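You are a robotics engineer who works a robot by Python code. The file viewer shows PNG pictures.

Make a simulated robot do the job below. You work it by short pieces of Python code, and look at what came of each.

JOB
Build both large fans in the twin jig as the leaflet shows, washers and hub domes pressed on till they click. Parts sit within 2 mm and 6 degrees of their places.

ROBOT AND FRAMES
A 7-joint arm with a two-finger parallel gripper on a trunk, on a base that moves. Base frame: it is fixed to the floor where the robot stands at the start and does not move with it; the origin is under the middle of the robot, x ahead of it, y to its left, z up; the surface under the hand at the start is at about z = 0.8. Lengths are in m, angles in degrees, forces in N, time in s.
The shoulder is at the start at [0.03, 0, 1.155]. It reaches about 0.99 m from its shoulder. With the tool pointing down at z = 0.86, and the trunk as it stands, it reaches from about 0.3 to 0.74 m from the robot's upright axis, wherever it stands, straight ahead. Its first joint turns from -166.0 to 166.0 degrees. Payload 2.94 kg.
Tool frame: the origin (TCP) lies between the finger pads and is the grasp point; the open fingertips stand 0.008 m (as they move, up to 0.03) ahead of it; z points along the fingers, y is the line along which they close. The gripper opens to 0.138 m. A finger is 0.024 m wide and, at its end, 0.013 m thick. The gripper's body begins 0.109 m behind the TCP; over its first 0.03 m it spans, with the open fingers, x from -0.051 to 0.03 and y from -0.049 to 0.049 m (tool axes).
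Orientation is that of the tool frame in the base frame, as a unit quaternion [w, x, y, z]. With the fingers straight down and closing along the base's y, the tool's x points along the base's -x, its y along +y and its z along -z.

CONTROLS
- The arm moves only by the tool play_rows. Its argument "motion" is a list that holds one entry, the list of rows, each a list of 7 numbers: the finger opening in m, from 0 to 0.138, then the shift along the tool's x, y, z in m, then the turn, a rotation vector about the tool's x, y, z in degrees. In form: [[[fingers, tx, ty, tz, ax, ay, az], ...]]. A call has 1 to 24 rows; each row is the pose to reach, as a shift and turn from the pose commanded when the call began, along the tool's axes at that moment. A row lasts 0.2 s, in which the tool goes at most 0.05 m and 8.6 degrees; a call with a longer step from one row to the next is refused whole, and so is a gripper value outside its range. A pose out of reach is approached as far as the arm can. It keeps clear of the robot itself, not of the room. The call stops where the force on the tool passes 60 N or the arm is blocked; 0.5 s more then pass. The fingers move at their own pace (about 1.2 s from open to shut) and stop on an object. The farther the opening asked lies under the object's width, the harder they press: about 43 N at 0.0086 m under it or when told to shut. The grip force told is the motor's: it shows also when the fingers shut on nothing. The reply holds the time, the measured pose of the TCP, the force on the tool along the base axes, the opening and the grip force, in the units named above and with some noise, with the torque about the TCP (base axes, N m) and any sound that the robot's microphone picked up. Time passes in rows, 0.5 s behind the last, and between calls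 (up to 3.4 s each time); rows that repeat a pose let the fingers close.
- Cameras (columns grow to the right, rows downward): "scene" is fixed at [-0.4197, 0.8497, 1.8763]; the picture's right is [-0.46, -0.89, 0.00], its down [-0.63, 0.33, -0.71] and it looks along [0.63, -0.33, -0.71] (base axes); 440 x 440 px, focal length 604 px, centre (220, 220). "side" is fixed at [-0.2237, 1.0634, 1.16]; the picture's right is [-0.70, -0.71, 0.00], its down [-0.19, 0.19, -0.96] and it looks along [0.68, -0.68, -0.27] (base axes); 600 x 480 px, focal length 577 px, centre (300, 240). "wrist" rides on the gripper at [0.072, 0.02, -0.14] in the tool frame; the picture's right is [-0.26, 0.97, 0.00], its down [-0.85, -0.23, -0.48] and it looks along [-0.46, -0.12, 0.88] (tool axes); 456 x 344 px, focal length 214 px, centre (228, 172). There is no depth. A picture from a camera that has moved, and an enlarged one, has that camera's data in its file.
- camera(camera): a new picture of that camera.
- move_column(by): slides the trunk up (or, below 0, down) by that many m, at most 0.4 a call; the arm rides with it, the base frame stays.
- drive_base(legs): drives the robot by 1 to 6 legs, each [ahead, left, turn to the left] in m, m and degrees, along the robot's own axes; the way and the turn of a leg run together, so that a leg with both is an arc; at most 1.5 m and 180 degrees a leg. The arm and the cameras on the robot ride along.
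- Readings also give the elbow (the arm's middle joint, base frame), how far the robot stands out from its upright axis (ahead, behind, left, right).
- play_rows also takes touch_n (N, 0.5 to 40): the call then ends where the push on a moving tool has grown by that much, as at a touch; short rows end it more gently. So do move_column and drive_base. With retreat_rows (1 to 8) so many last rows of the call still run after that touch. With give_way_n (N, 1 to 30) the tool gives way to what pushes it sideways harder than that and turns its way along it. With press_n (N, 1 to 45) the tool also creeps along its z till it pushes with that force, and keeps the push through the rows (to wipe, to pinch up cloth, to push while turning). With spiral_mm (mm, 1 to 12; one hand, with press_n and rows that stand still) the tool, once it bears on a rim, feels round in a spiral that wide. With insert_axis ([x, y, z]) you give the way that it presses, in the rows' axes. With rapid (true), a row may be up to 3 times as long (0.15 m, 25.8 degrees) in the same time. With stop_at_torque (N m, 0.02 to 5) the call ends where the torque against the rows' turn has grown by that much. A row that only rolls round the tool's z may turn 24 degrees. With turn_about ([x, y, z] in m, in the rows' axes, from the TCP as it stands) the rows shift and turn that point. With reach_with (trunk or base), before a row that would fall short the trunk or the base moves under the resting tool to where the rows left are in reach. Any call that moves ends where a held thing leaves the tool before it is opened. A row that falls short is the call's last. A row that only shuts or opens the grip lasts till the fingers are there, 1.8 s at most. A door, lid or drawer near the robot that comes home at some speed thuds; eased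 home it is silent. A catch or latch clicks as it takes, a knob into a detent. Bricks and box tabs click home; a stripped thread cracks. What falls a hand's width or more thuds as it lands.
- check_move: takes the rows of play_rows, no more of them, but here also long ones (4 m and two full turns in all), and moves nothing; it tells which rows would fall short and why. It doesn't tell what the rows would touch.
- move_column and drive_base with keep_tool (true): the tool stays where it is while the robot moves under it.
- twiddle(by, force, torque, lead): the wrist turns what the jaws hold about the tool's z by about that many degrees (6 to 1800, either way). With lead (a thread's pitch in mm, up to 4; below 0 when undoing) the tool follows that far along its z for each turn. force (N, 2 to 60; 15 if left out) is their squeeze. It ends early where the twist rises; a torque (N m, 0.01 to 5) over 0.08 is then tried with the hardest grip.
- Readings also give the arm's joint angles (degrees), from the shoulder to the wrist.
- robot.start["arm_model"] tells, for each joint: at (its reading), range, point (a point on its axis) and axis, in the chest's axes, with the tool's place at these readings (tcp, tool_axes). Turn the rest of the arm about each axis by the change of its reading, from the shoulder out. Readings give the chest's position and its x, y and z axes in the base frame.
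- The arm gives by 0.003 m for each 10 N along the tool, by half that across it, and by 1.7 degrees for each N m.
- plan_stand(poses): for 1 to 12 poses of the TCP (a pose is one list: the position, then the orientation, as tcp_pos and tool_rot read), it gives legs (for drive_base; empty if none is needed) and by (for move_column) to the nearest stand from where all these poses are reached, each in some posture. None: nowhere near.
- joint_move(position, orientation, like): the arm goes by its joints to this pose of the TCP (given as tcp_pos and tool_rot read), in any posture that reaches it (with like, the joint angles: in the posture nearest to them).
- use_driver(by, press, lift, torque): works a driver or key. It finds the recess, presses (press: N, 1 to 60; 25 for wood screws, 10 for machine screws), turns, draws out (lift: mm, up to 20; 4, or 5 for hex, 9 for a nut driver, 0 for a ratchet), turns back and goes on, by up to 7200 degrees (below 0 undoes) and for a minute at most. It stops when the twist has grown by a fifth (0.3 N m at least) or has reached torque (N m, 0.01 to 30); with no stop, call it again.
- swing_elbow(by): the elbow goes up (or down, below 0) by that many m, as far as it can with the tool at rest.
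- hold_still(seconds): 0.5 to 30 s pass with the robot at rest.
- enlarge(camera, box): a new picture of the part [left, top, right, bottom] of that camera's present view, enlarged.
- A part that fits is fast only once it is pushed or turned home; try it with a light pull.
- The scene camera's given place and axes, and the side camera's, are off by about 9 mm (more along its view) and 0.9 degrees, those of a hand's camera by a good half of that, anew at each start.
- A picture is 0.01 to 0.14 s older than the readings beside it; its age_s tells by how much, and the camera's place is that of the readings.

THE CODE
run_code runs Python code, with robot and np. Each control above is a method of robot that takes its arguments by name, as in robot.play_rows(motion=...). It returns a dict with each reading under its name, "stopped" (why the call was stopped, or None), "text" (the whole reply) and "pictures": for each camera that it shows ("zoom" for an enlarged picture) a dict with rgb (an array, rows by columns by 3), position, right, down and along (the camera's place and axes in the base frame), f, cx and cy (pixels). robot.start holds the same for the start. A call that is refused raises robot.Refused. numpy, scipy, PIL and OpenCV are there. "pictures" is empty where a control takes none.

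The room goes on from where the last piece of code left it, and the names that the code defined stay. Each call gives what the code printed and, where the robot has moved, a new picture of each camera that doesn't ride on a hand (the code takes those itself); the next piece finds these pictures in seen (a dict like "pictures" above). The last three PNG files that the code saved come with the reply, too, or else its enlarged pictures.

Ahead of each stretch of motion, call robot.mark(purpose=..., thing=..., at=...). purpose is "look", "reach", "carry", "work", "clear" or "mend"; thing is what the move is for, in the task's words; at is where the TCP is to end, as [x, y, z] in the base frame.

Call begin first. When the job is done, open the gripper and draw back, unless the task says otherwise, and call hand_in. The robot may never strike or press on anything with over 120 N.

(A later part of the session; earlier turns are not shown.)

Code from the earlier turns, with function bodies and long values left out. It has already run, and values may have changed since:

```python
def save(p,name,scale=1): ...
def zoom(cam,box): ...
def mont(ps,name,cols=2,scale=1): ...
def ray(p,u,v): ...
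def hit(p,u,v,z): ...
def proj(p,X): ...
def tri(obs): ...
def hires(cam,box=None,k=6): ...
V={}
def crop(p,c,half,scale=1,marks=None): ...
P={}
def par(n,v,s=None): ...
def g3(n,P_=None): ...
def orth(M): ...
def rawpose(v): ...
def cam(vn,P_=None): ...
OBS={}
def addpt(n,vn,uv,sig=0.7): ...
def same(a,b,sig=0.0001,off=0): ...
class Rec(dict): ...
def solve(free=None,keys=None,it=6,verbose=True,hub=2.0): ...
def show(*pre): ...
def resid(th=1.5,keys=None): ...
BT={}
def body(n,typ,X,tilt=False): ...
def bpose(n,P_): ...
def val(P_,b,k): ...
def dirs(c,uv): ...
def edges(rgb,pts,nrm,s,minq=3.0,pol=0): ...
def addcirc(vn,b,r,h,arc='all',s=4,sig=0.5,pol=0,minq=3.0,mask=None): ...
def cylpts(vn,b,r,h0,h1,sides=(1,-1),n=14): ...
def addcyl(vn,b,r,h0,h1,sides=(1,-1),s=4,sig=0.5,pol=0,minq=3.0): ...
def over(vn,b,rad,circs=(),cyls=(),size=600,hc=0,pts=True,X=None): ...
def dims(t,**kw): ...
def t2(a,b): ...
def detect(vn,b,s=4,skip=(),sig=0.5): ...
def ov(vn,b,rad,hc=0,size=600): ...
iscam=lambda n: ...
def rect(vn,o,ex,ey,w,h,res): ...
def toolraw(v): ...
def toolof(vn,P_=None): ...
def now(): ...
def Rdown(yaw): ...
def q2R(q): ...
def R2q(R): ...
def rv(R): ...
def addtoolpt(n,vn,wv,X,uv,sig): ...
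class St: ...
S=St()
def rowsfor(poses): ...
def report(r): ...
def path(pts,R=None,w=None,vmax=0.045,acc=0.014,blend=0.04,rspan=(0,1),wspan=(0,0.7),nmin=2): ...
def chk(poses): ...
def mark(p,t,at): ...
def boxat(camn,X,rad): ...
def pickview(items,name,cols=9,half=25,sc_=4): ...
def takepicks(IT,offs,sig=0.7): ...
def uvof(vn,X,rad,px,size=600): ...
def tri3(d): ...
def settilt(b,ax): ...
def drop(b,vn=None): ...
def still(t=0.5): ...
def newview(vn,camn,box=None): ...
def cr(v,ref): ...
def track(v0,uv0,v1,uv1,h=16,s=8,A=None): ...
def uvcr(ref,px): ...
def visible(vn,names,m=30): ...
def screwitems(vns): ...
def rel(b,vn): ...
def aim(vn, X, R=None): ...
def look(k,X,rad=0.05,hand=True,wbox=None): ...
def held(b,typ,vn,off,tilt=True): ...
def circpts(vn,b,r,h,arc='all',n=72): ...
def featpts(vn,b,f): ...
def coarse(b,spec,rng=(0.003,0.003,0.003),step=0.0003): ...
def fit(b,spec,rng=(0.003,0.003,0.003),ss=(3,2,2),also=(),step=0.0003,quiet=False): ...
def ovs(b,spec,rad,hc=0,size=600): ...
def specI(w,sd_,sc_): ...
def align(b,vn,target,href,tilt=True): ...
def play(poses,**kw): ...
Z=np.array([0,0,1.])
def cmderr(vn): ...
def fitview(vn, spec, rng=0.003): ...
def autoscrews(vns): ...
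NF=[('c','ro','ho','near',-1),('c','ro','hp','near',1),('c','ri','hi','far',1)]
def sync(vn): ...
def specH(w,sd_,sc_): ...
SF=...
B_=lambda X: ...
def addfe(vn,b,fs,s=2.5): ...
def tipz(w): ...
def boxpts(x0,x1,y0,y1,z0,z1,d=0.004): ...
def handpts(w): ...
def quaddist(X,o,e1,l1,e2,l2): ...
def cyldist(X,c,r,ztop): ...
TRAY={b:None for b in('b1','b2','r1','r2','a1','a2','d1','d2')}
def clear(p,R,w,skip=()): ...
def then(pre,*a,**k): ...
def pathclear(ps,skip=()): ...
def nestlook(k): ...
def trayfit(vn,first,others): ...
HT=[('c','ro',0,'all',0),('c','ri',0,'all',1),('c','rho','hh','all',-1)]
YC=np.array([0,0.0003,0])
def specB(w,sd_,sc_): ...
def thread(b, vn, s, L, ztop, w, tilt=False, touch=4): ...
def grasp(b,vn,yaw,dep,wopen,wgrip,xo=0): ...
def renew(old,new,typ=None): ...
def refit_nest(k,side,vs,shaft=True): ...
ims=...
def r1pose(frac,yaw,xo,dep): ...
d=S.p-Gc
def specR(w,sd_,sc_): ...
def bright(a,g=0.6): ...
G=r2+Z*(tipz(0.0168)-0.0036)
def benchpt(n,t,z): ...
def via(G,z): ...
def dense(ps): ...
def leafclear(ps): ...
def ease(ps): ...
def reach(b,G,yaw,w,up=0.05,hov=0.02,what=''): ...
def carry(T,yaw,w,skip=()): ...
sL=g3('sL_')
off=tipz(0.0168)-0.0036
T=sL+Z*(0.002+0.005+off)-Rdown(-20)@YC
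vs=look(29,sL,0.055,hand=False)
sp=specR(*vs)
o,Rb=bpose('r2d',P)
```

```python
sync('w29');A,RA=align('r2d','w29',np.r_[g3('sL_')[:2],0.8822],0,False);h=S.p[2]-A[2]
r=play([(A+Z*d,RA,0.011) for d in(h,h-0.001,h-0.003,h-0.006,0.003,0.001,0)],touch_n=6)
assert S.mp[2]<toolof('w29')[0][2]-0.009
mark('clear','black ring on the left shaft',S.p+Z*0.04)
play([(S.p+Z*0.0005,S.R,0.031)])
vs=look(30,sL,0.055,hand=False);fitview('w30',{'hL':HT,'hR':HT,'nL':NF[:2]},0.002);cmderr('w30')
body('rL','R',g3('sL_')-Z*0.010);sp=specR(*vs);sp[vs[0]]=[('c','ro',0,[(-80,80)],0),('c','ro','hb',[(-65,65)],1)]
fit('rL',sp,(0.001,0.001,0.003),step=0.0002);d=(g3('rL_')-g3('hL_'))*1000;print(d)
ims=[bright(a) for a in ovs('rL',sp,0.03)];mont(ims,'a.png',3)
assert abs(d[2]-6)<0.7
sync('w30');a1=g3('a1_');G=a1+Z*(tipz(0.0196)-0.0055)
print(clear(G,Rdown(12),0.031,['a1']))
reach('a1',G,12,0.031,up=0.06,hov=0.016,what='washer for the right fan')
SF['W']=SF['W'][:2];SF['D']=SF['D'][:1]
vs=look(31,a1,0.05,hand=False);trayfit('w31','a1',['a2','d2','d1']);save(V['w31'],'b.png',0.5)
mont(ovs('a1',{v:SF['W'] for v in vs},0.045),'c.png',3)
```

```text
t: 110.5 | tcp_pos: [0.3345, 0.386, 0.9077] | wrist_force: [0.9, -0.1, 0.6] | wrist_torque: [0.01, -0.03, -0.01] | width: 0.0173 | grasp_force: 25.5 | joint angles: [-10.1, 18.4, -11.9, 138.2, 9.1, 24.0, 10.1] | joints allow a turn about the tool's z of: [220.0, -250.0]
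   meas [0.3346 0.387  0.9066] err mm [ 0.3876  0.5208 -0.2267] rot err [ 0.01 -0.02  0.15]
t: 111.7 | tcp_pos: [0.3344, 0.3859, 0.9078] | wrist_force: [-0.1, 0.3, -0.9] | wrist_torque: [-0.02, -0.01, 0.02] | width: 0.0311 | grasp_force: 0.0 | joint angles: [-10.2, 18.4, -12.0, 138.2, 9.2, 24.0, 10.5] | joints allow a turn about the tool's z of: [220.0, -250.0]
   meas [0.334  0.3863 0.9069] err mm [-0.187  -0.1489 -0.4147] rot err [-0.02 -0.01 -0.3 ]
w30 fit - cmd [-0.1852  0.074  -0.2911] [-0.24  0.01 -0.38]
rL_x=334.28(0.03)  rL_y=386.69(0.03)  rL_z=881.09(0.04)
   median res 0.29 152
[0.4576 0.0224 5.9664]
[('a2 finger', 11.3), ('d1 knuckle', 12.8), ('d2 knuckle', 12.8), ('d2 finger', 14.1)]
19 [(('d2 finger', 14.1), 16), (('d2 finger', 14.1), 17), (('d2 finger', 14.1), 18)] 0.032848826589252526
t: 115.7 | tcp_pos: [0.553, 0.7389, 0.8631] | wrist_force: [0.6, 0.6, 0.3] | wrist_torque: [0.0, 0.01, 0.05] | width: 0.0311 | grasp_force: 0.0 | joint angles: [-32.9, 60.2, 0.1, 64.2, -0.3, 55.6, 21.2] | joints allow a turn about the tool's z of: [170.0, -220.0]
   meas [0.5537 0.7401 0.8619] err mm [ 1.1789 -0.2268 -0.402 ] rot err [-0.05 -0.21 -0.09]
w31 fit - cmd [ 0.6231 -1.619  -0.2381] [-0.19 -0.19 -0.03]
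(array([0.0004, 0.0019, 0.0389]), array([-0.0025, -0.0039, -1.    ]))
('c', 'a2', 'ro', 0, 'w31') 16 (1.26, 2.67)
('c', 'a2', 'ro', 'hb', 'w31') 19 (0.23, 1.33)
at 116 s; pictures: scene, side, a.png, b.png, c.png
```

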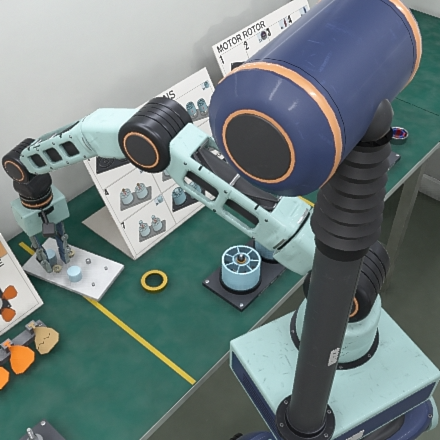

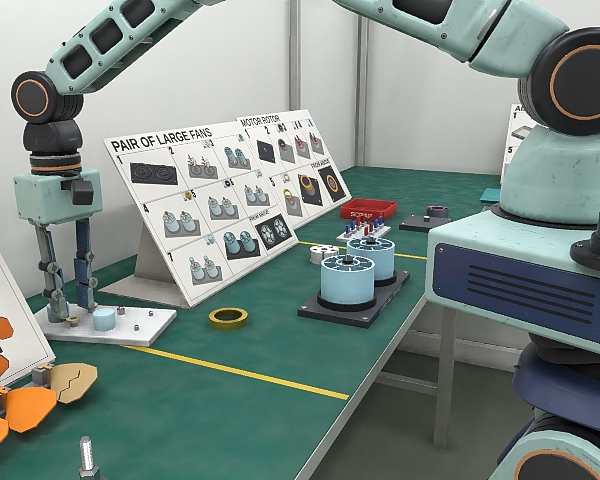

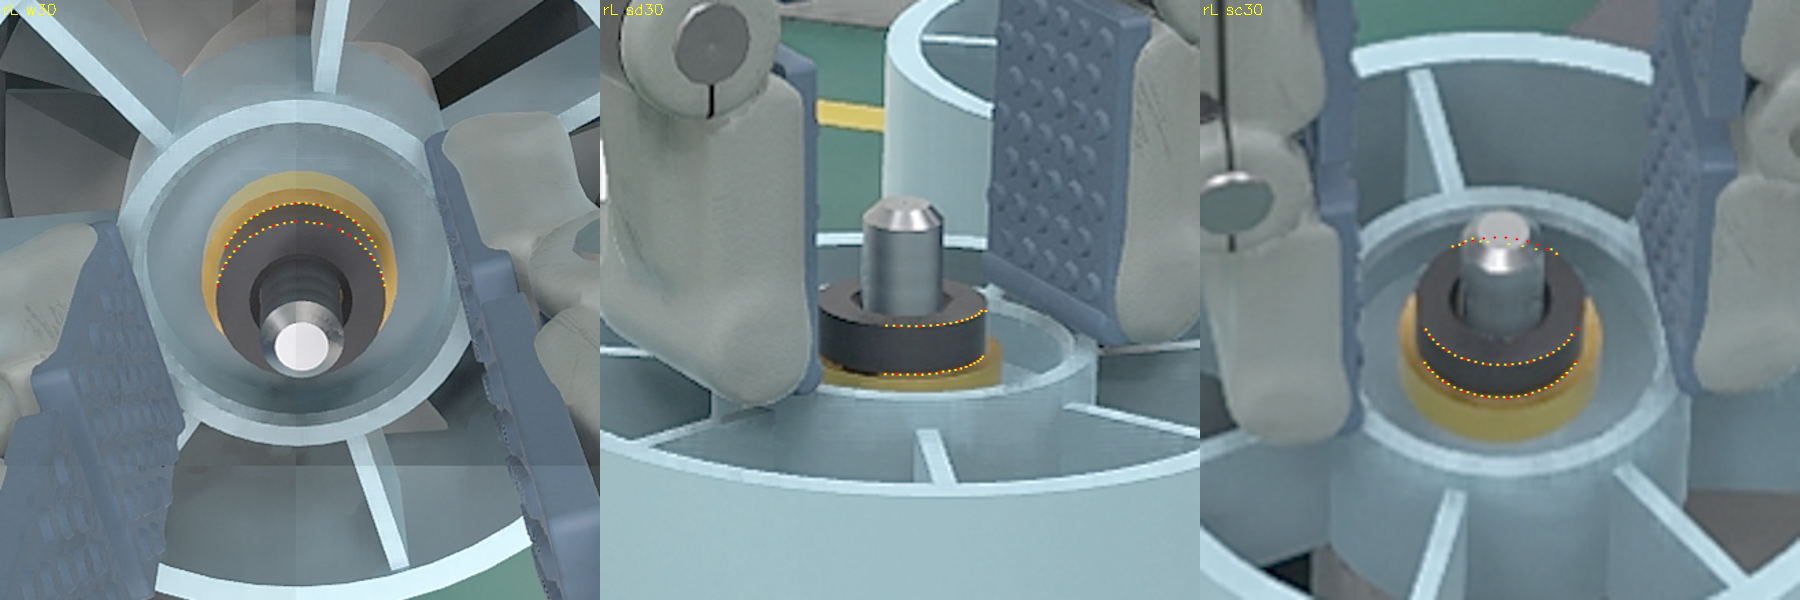

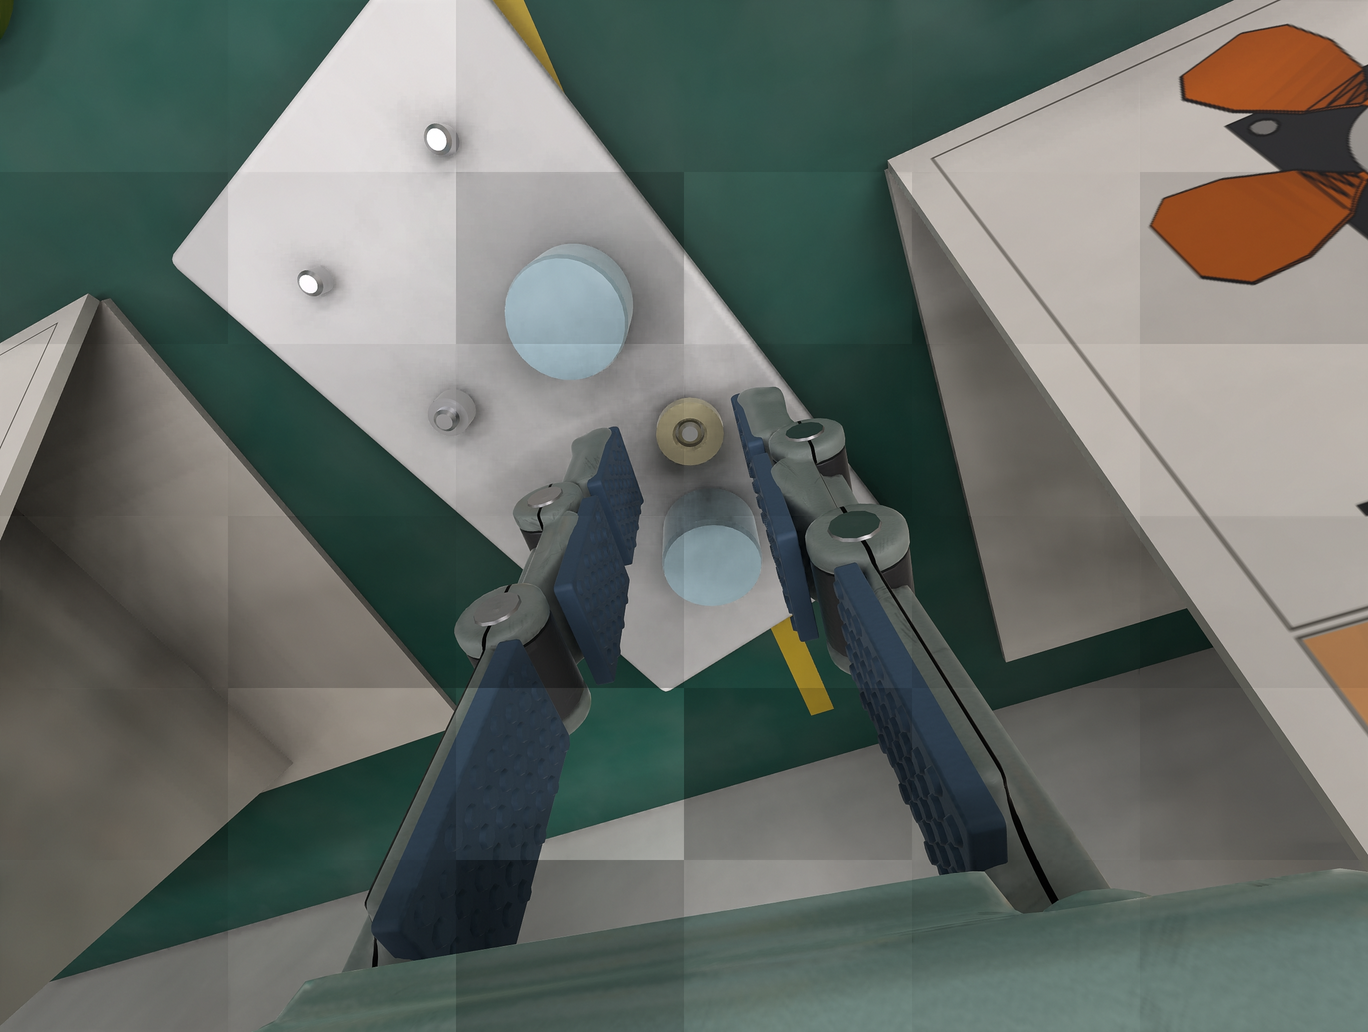

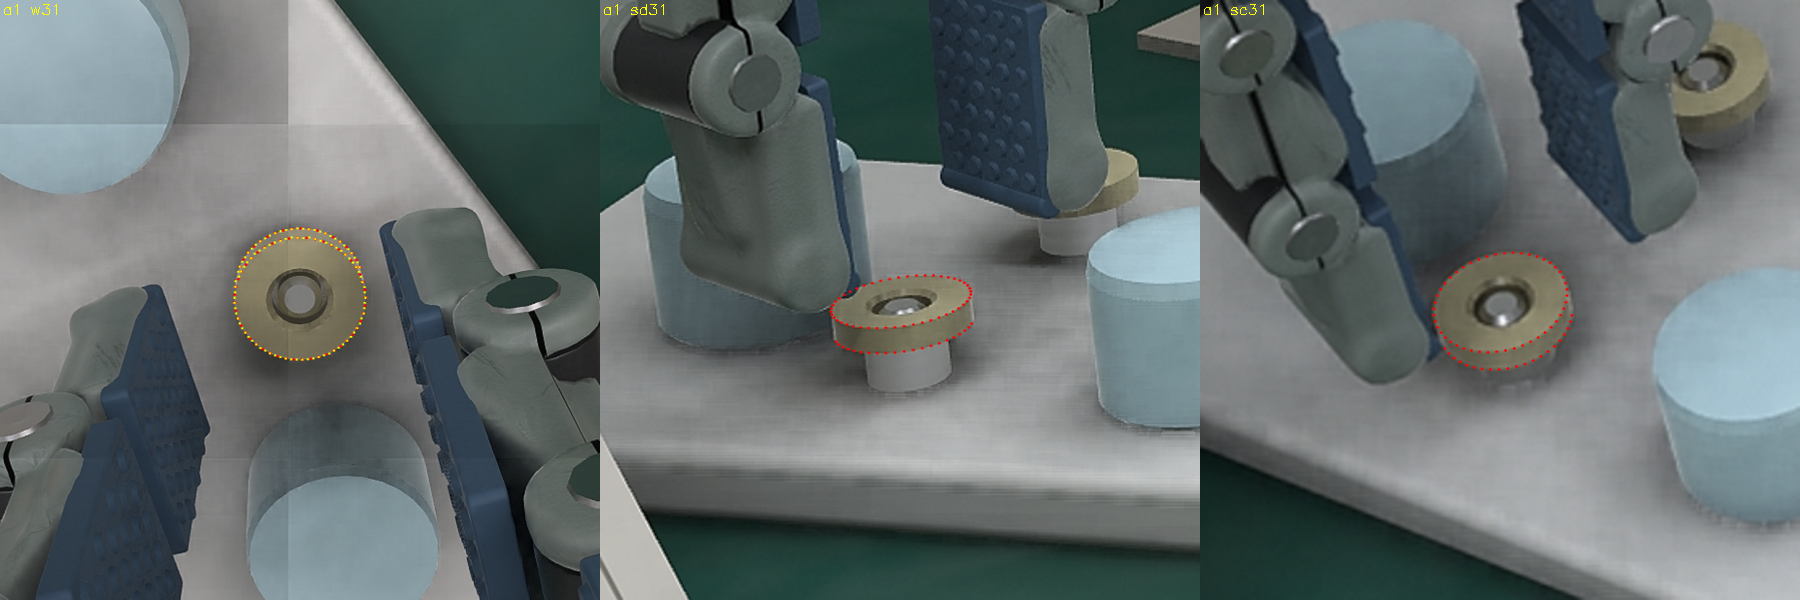

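```python
drop('a2','w31');trayfit('w31','a1',['d2','d1']);sync('w31')
grasp('a1','w31',12,0.0055,0.031,0.008)
TRAY.pop('a1')
sR=g3('sR_');off=tipz(0.0196)-0.0055
T=sR+Z*(0.003+0.004+off)-Rdown(-22)@YC
mark('carry','washer onto the right shaft',[T[0],T[1],0.885+off])
carry(T,-22,0.008)
vs=look(32,sR,0.055,hand=False);fitview('w32',{'hR':HT,'hL':HT,'nR':NF[:2]},0.003);cmderr('w32')
dims('W',rc=4.95)
def specW(w,sd_,sc_): return {w:[('c','ro',0,[(-70,70),(120,240)],0),('c','ro','hb',[(-65,65)],0)],sd_:[('c','ro',0,[(-10,80)],0),('c','ro','hb',[(-10,80)],0)],sc_:[('c','ro',0,[(-50,70),(140,220)],0),('c','ro','hb',[(-50,70)],0)]}
held('a1c','W','w32',[0,0.0003,off]);sp=specW(*vs);fit('a1c',sp,(0.002,0.002,0.002),step=0.0002);print(rel('a1c','w32'))
o,Rb=bpose('a1c',P);print('foot - shaft',(o-Rb[:,2]*0.004-g3('sR_'))*1000)
mont([bright(a) for a in ovs('a1c',sp,0.025,-0.003)]+[over(v,'sR',0.025,[('rt','ht'),('rs','hc')],[('rs',-0.009,-0.002)]) for v in vs],'a.png',3)
```

```text
w31 fit - cmd [ 0.6492 -1.6548 -0.2521] [-0.12 -0.14 -0.05]
(array([0.0004, 0.0019, 0.0388]), array([-0.0019, -0.0025, -1.    ]))
t: 117.8 | tcp_pos: [0.5521, 0.7403, 0.846] | wrist_force: [0.0, 0.1, 0.4] | mean force: [0.04, 0.05, -0.29] | wrist_torque: [0.0, 0.0, 0.01] | width: 0.0191 | grasp_force: 41.7 | joint angles: [-33.0, 61.9, 0.3, 63.5, -0.2, 54.7, 21.2] | joints allow a turn about the tool's z of: [170.0, -220.0]
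   meas [0.552  0.7406 0.846 ] err mm [-0.6043  0.5698 -0.252 ] rot err [-0.06  0.07 -0.19]
21 [(('d2 finger', 12.1), 0), (('d2 finger', 12.1), 1), (('d2 finger', 13.7), 2)] 0.031500576494593126
t: 122.2 | tcp_pos: [0.3756, 0.277, 0.9215] | wrist_force: [0.0, 0.4, -0.7] | wrist_torque: [0.01, 0.01, 0.0] | width: 0.0191 | grasp_force: 41.9 | joint angles: [6.1, 22.5, -13.3, 126.9, 9.0, 31.5, -3.9] | joints allow a turn about the tool's z of: [230.0, -230.0]
   meas [0.3743 0.2759 0.9198] err mm [-1.8835  2.4259 -1.4784] rot err [-0.31  0.17 -0.17]
w32 fit - cmd [-0.5823  0.7256  0.146 ] [-0.3   0.21 -0.17]
a1c_x=376.03(0.04)  a1c_y=274.19(0.04)  a1c_z=898.14(0.07)  a1c_tx=-37.91(8.31)  a1c_ty=-0.01(7.15)
   median res 0.79 168
(array([-0.0004,  0.0004,  0.0233]), array([ 0.0158,  0.0288, -0.9995]))
foot - shaft [-0.2351  0.3301  2.9947]
at 122 s; pictures: scene, side, a.png
```

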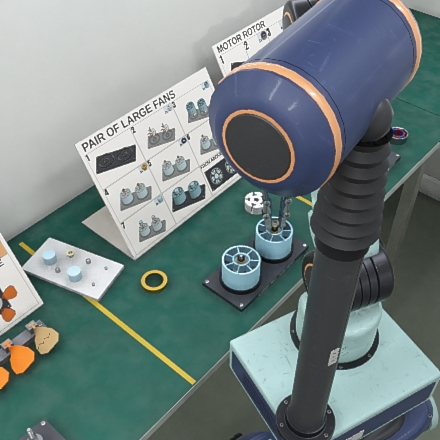

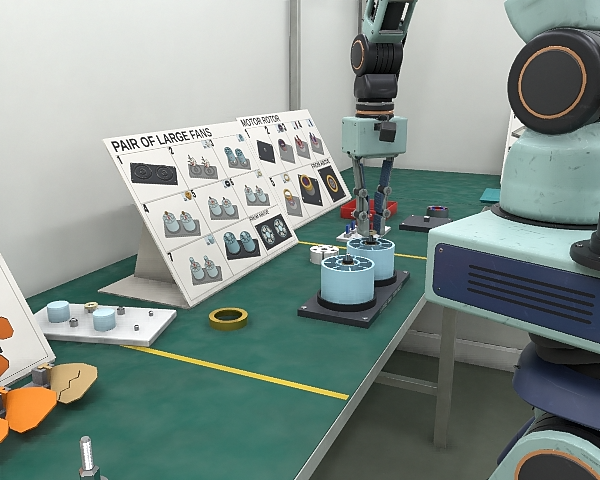

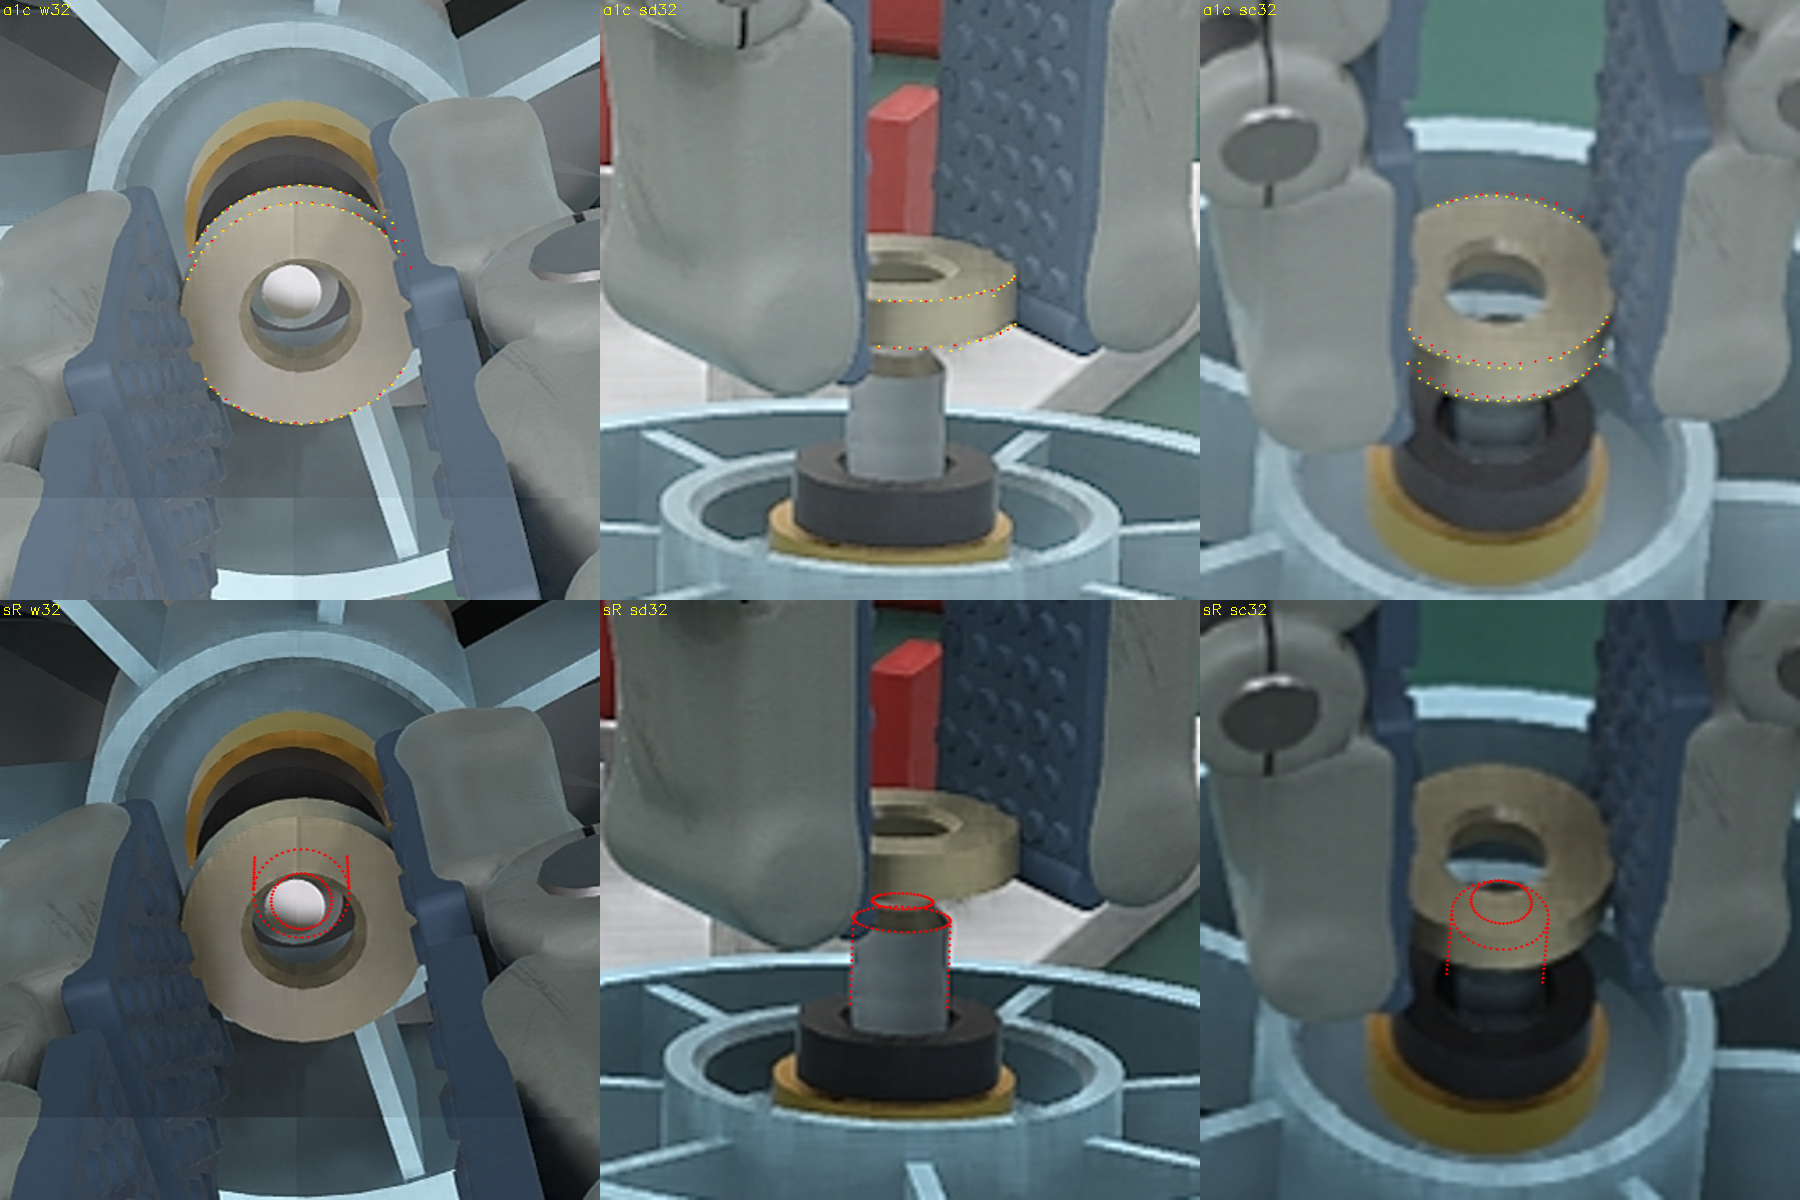

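```python
def refit_all(vs,side,part,spec):
    h,s='h'+side,'s'+side;w=vs[0]
    drop(h);drop(s);same(h+'_z','iR_z',0.00005,-0.016);same(s+'_z','iR_z',0.00005)
    addfe(w,'nL',NF[:2]);addfe(w,'nR',NF[:2])
    fit(h,{v:HT for v in vs},None,also=(w+'_',));cmderr(w)
    if BT[part]!='D': fit(s,{w:[('c','rt','ht',[(50,310)],-1)],vs[1]:[('y','rs',-0.009,-0.003,0)]},(0.001,0.001,0),step=0.0001,ss=(2,1.5))
    drop(part);fit(part,spec,(0.0006,0.0006,0.0006),step=0.0001);print(rel(part,w))
    print('housing-nest',(g3(h+'_')-g3('n'+side+'_'))*1000,'shaft-nest',(g3(s+'_')-g3('n'+side+'_'))*1000)
    resid(1.0,[k for k in OBS if k[-1] in vs])
refit_all(vs,'R','a1c',sp)
o,Rb=bpose('a1c',P);print('foot - shaft',(o-Rb[:,2]*0.004-g3('sR_'))*1000)
mont([bright(a) for a in ovs('a1c',sp,0.025,-0.003)]+[over(v,'sR',0.025,[('rt','ht'),('rs','hc')],[('rs',-0.009,-0.002)]) for v in vs]+ovs('hR',{v:HT for v in vs},0.05),'a.png',3)
```

```text
hR_x=376.47(0.03)  hR_y=273.59(0.03)  hR_z=874.90(0.04)
   median res 0.77 538
w32 fit - cmd [-0.4301  0.7846 -0.1056] [-0.1   0.31 -0.08]
sR_x=376.43(0.05)  sR_y=273.20(0.05)  sR_z=891.13(0.05)
   median res 0.99 67
a1c_x=376.08(0.04)  a1c_y=274.35(0.04)  a1c_z=898.08(0.07)  a1c_tx=-31.84(8.16)  a1c_ty=2.23(6.98)
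   median res 0.72 168
(array([-0.0004,  0.0003,  0.0231]), array([ 0.0143,  0.0267, -0.9995]))
housing-nest [ 0.5988 -0.0634 53.8657] shaft-nest [ 0.5624 -0.4562 70.1004]
('c', 'hL', 'ro', 0, 'w32') 18 (0.44, 1.3)
('c', 'hL', 'ri', 0, 'w32') 16 (-0.86, 1.69)
('c', 'hR', 'ro', 0, 'sc32') 68 (0.36, 1.23)
('c', 'hR', 'ri', 0, 'sc32') 63 (0.04, 1.13)
('c', 'hR', 'rho', 'hh', 'sc32') 53 (-0.13, 1.05)
('y', 'sR', 'rs', (-0.009, -0.003), 'sd32') 27 (-0.78, 1.5)
('c', 'a1c', 'ro', 0, 'sc32') 38 (0.08, 1.14)
('c', 'a1c', 'ro', 'hb', 'sc32') 23 (1.3, 1.36)
foot - shaft [-0.358   1.0245  2.9503]
at 122 s; pictures: a.png
```

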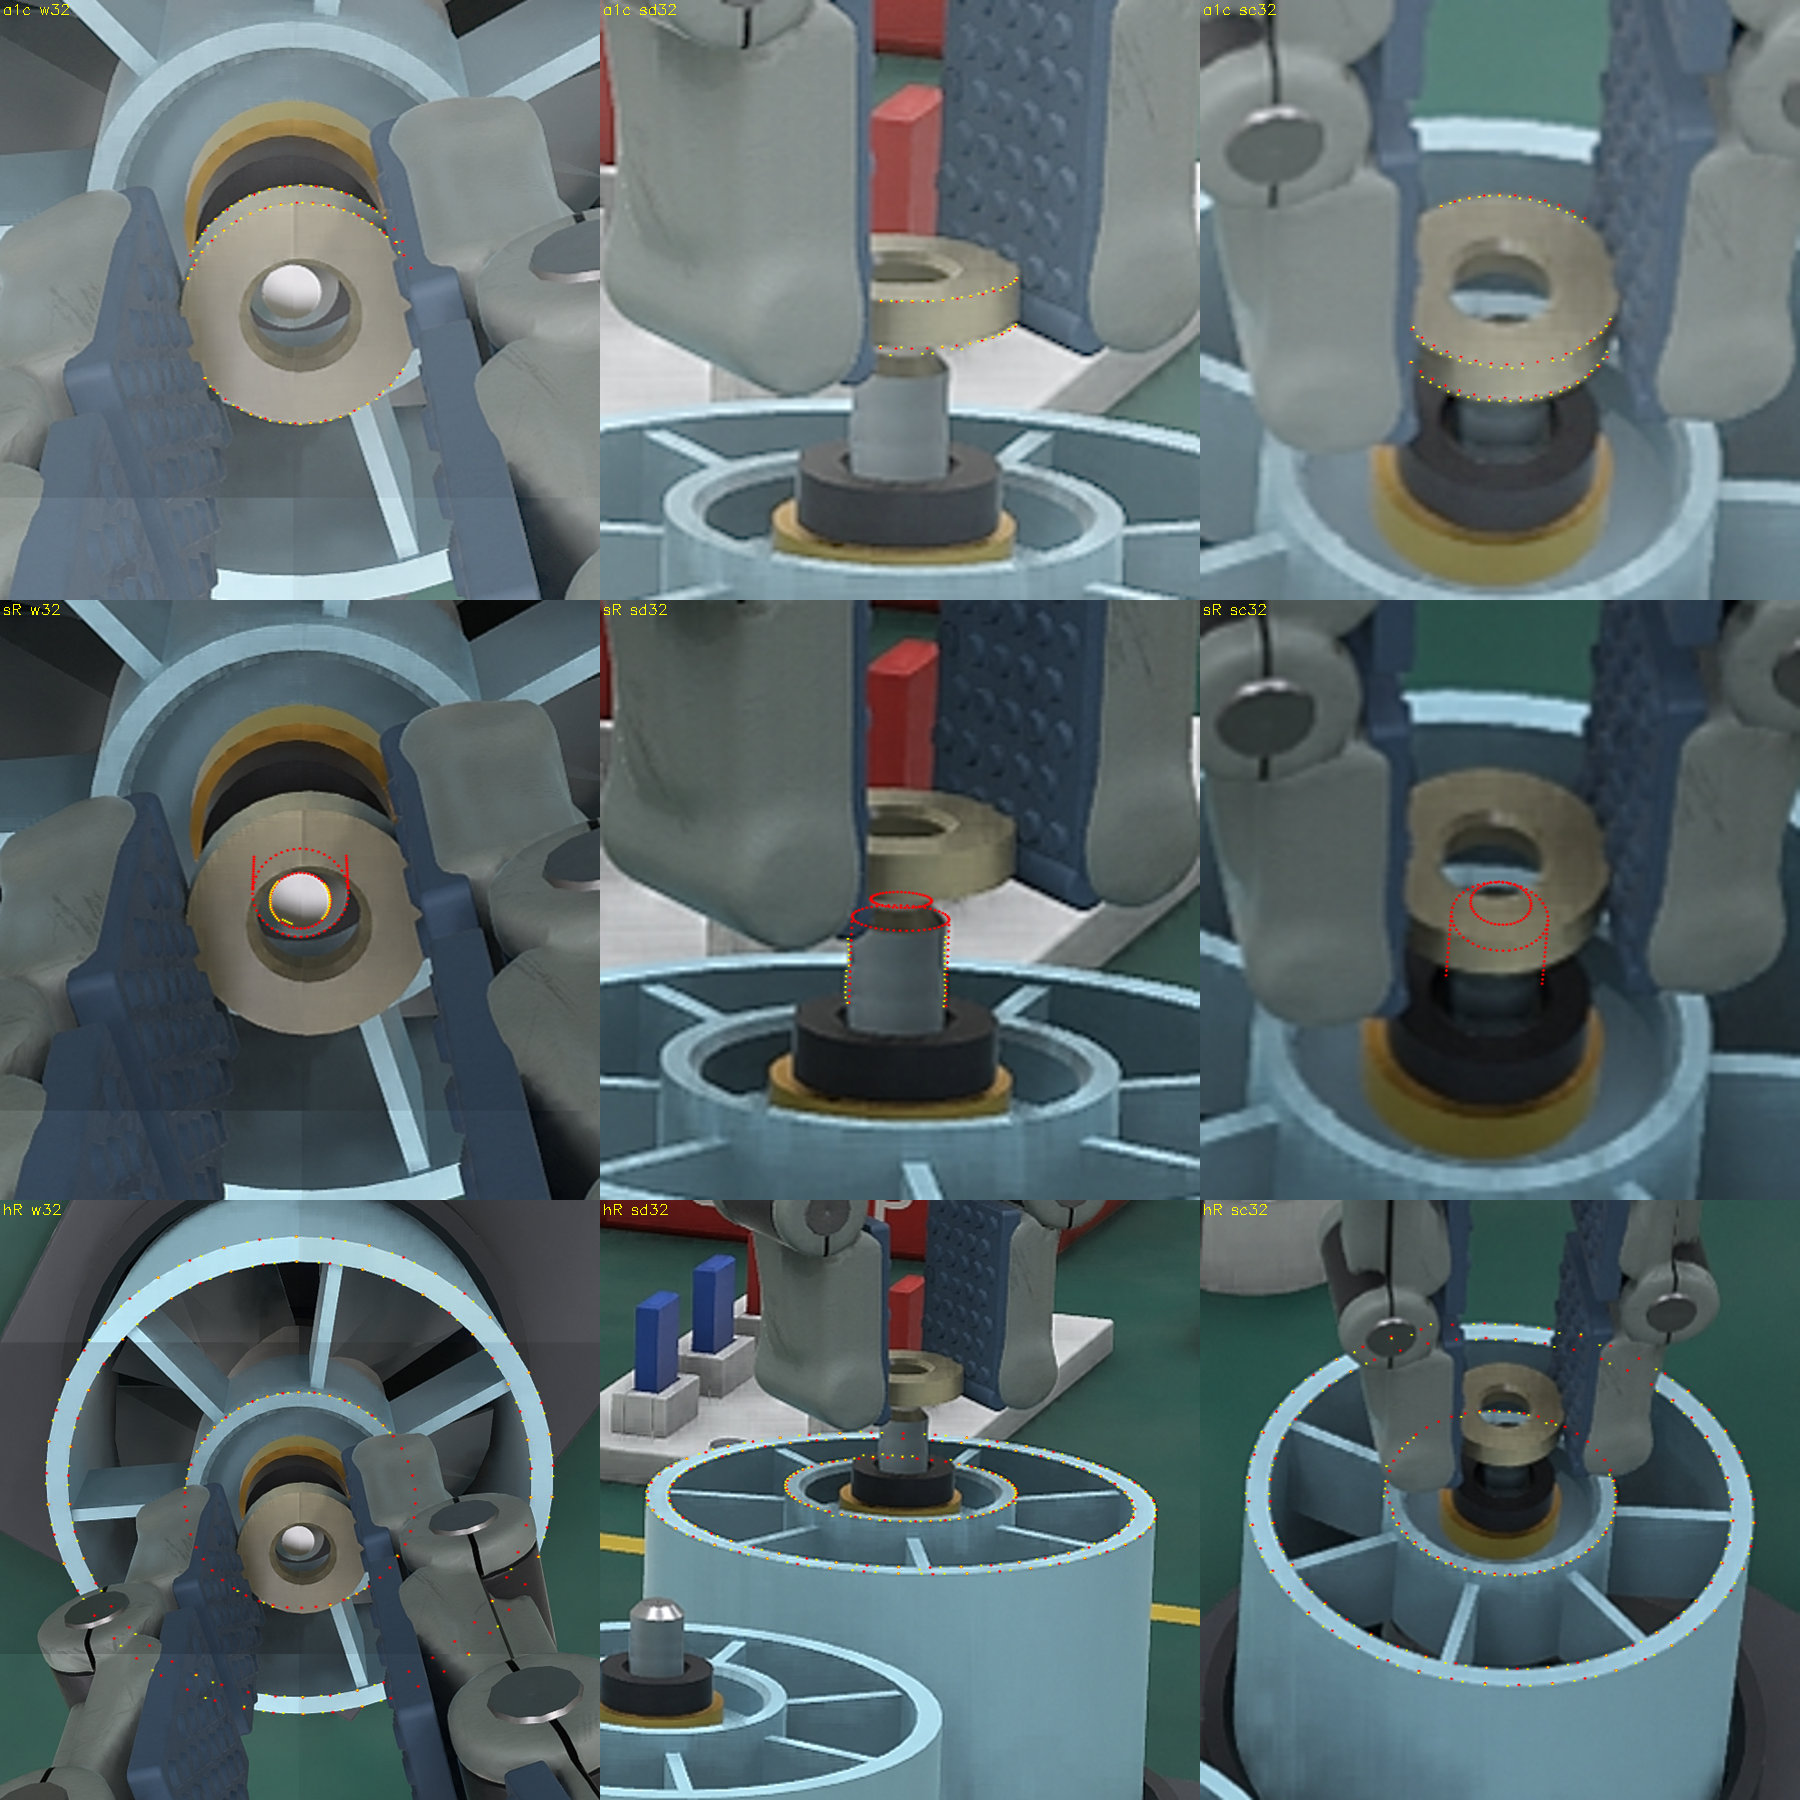

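```python
def thread(b,vn,s,L,ztop,w,tilt=False,touch=4):
    sync(vn);tip=g3(s+'_');A,RA=align(b,vn,tip,-L,tilt);h=S.p[2]-A[2];end=ztop-(tip[2]+L)
    ds=[max(0.0015,h-0.001),0.001,0,-0.0015,-0.003]+list(np.arange(-0.006,end+0.0035,-0.003))+[end+0.002,end+0.0007,end]
    return play([(A+Z*d,RA,w) for d in ds],touch_n=touch)
r=thread('a1c','w32','sR',0.004,0.8848,0.008,touch=7);print(r['text'])
def partlook(k,side,b,typ,inh,spec,rng=(0.001,0.001,0.002),rad=0.025,hc=-0.003):
    vs=look(k,g3('s'+side+'_'),0.055,hand=False);o_='L' if side=='R' else 'R'
    fitview(vs[0],{'h'+side:HT,'h'+o_:HT,'nL':NF[:2],'nR':NF[:2]},0.003);cmderr(vs[0])
    held(b,typ,vs[0],inh);sp=spec(*vs);fit(b,sp,rng,step=0.0002);print(rel(b,vs[0]));print('top - housing',(g3(b+'_')-g3('h'+side+'_'))*1000)
    mont([bright(a) for a in ovs(b,sp,rad,hc)],'a.png',3);return vs
vs=partlook(33,'R','a1d','W',[0,0.0003,0.0231],specW)
```

```text
t: 124.3 | tcp_pos: [0.3754, 0.2737, 0.9101] | wrist_force: [0.4, 0.5, 0.4] | wrist_torque: [0.04, 0.02, 0.0] | width: 0.0191 | grasp_force: 41.8 | joint angles: [6.9, 24.3, -12.6, 127.0, 9.8, 29.7, -4.8] | joints allow a turn about the tool's z of: [230.0, -230.0] | heard: snap
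   meas [0.3764 0.274  0.9092] err mm [0.3342 0.7968 1.3543] rot err [-0.28  0.11 -0.29]
t: 124.3
tcp_pos: [0.3754, 0.2737, 0.9101]
tool_rot: [-0.001, 0.193, 0.981, -0.003]
wrist_force: [0.4, 0.5, 0.4]
wrist_torque: [0.04, 0.02, 0.0]
width: 0.0191
grasp_force: 41.8
joint angles: [6.9, 24.3, -12.6, 127.0, 9.8, 29.7, -4.8]
elbow: [0.1938, 0.3642, 1.4731]
joints allow a turn about the tool's z of: [230.0, -230.0]
trunk travel left (down, up): [-0.375, 0.079]
robot x, y, heading: [-0.0105, 0.3924, -0.1]
stands out: [0.441, 0.283, 0.286, 0.283]
chest position: [-0.0118, 0.3915, 1.1548]
chest axes: [[1.0, 0.0, 0.0], [0.0, 1.0, -0.0001], [0.0, 0.0001, 1.0]]
heard: snap
w33 fit - cmd [-0.3934  0.099   1.6528] [-0.31  0.15 -0.18]
a1d_x=376.14(0.04)  a1d_y=273.25(0.04)  a1d_z=886.23(0.07)  a1d_tx=-23.90(7.81)  a1d_ty=-14.99(7.21)
   median res 0.58 170
(array([-0.0004,  0.0003,  0.0233]), array([ 0.0233,  0.0104, -0.9997]))
top - housing [-0.3241 -0.3397 11.3293]
at 124 s; pictures: scene, side, a.png
```

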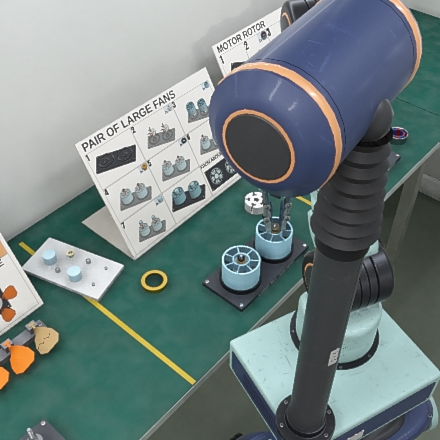

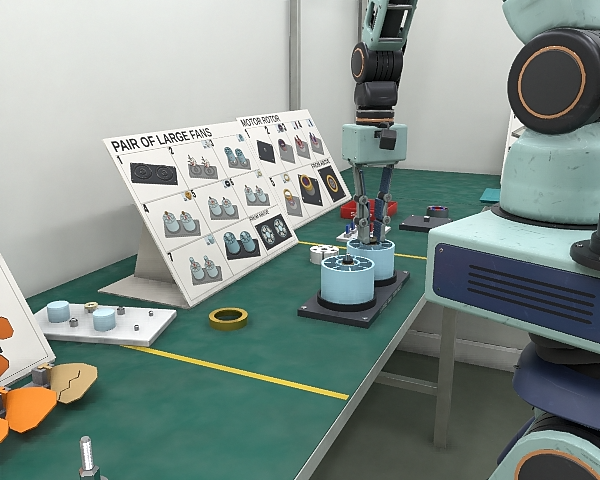

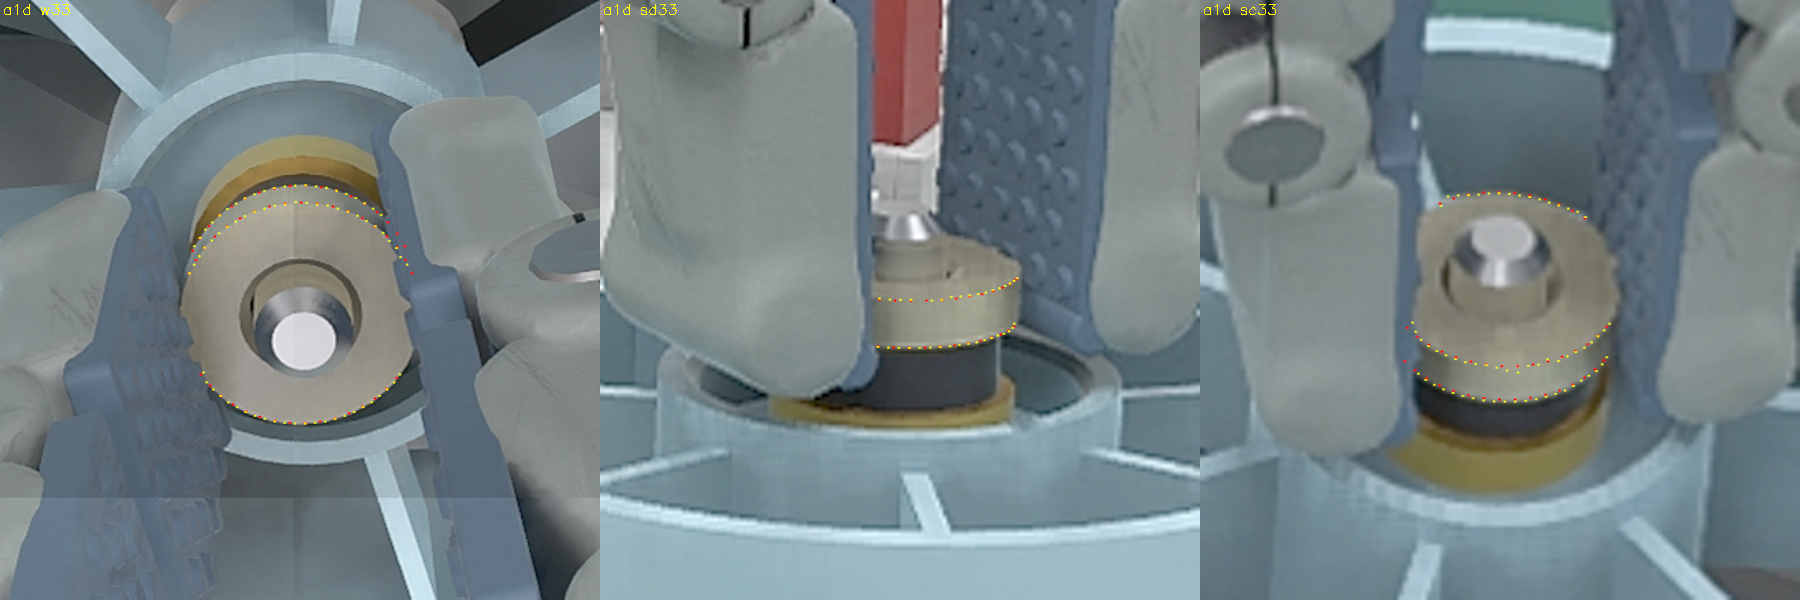

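```python
sync('w33');mark('work','washer on the right shaft',S.p-Z*0.0013)
r=play([(S.p,S.R,0.008)]*4,press_n=15);print(r['text'])
vs=partlook(34,'R','a1e','W',[0,0.0003,0.0231],specW)
```

```text
t: 125.2 | tcp_pos: [0.3757, 0.2736, 0.9097] | wrist_force: [-1.9, 0.6, 16.0] | mean force: [-0.81, 1.11, 12.38] | wrist_torque: [0.06, 0.09, 0.0] | width: 0.0191 | grasp_force: 41.9 | joint angles: [7.1, 24.5, -12.5, 126.9, 10.0, 29.6, -5.0] | joints allow a turn about the tool's z of: [230.0, -230.0]
   meas [0.3763 0.2738 0.9082] err mm [ 0.6422  0.4997 -1.3352] rot err [-0.28  0.14 -0.3 ]
   stopped: None
t: 125.2
tcp_pos: [0.3757, 0.2736, 0.9097]
tool_rot: [0.0, 0.193, 0.981, -0.002]
wrist_force: [-1.9, 0.6, 16.0]
mean force: [-0.81, 1.11, 12.38]
wrist_torque: [0.06, 0.09, 0.0]
width: 0.0191
grasp_force: 41.9
joint angles: [7.1, 24.5, -12.5, 126.9, 10.0, 29.6, -5.0]
elbow: [0.1943, 0.3621, 1.4677]
joints allow a turn about the tool's z of: [230.0, -230.0]
trunk travel left (down, up): [-0.375, 0.079]
robot x, y, heading: [-0.0105, 0.3924, -0.1]
stands out: [0.441, 0.283, 0.287, 0.283]
chest position: [-0.0134, 0.3919, 1.1546]
chest axes: [[1.0, 0.0, 0.0012], [0.0, 1.0, -0.0004], [-0.0012, 0.0004, 1.0]]
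w34 fit - cmd [ 0.3187 -0.038   0.3322] [-0.21  0.05 -0.16]
a1e_x=376.51(0.04)  a1e_y=273.24(0.04)  a1e_z=885.50(0.07)  a1e_tx=-26.05(7.84)  a1e_ty=-19.17(7.27)
   median res 0.55 169
(array([-0.0005,  0.0003,  0.0233]), array([ 0.027 ,  0.0132, -0.9995]))
top - housing [ 0.0417 -0.3481 10.6   ]
at 125 s; pictures: scene, side, a.png
```

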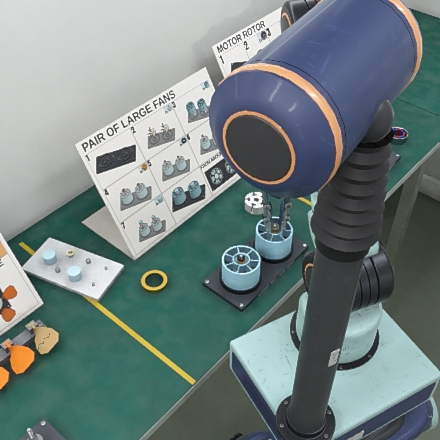

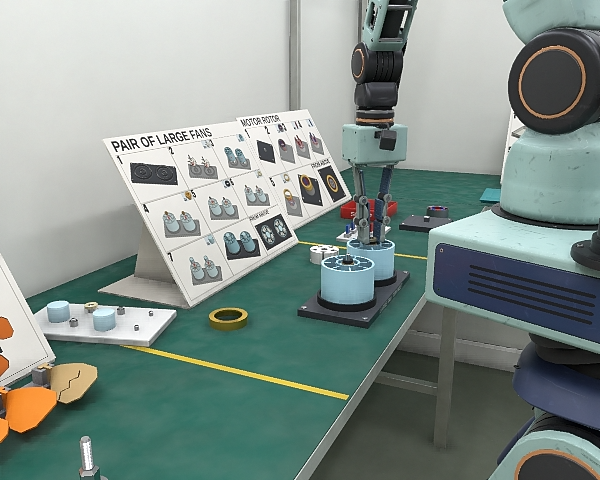

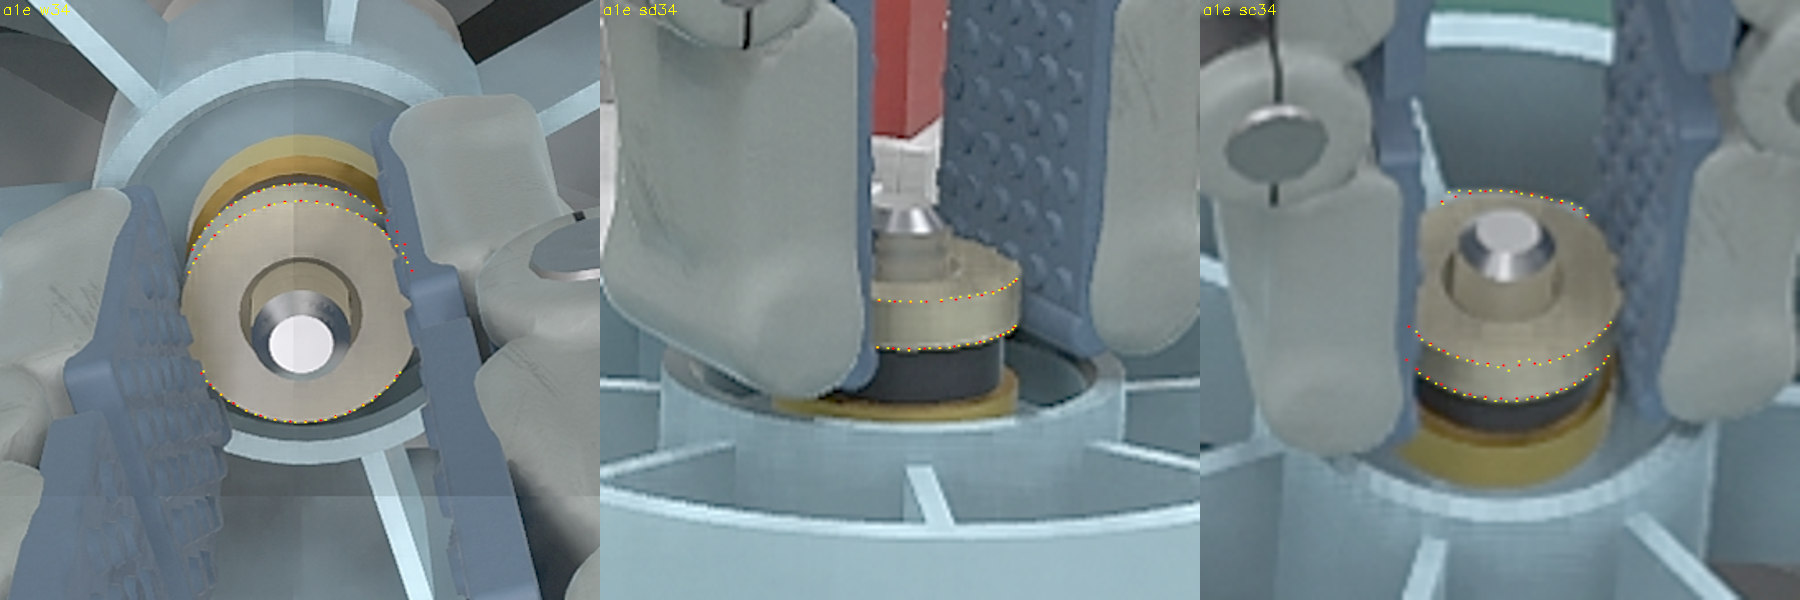

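```python
r=still(0.5);fz=r['mean force'][2]
up=fz*0.0003+0.002;print(up)
mark('work','light pull on the right washer',toolof('w34')[0]+Z*0.002)
r=play([(S.p+Z*up*f,S.R,0.008) for f in(0.4,0.75,1,1,1)])
vs=partlook(35,'R','a1f','W',[0,0.0003,0.0231],specW)
def tipfit(b,vs,X):
    body(b,'I',X);sp={vs[0]:[('c','rt','ht','all',-1),('c','rs','hc',[(-100,100)],0)],vs[2]:[('c','rt','ht','all',0),('c','rs','hc','near',0)],vs[1]:[('c','rs','hc','near',0)]}
    fit(b,sp,(0.0008,0.0008,0.003),step=0.0002);return ovs(b,sp,0.02)
ims=[]
for k in(33,34,35): ims+=tipfit('st%d'%k,('w%d'%k,'sd%d'%k,'sc%d'%k),g3('sR_')+Z*0.001)
mont(ims,'b.png',3,0.7)
```

```text
t: 125.7 | tcp_pos: [0.3757, 0.2736, 0.9097] | wrist_force: [-1.3, 0.2, 15.6] | mean force: [-1.16, 0.63, 15.82] | wrist_torque: [0.03, 0.1, 0.02] | width: 0.0191 | grasp_force: 41.7 | joint angles: [7.1, 24.5, -12.5, 126.9, 10.0, 29.6, -4.9]
   meas [0.3763 0.2737 0.9082] err mm [ 0.6422  0.3997 -0.2984] rot err [-0.28  0.14 -0.3 ]
0.006745999999999999
t: 126.8 | tcp_pos: [0.3764, 0.2739, 0.911] | wrist_force: [-0.6, -0.1, -1.1] | mean force: [-0.19, 0.58, -0.46] | wrist_torque: [0.05, 0.02, -0.03] | width: 0.0191 | grasp_force: 42.2 | joint angles: [6.8, 24.1, -12.7, 127.0, 9.7, 29.9, -4.7] | joints allow a turn about the tool's z of: [230.0, -230.0]
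   meas [0.3759 0.2745 0.9114] err mm [ 0.2169  1.218  -3.8703] rot err [-0.32  0.2  -0.28]
w35 fit - cmd [ 0.067   0.4457 -5.0008] [-0.27  0.24 -0.13]
a1f_x=376.22(0.04)  a1f_y=273.67(0.04)  a1f_z=886.83(0.07)  a1f_tx=-19.96(7.73)  a1f_ty=-9.85(7.14)
   median res 0.5 168
(array([-0.0005,  0.0003,  0.0234]), array([ 0.0187,  0.0089, -0.9998]))
top - housing [-0.2445  0.0824 11.9301]
st33_x=376.30(0.04)  st33_y=273.43(0.03)  st33_z=891.03(0.06)
   median res 0.39 245
st34_x=376.64(0.04)  st34_y=273.15(0.03)  st34_z=890.88(0.06)
   median res 0.36 244
st35_x=376.28(0.04)  st35_y=273.66(0.03)  st35_z=892.23(0.06)
   median res 0.35 244
at 127 s; pictures: scene, side, a.png, b.png
```

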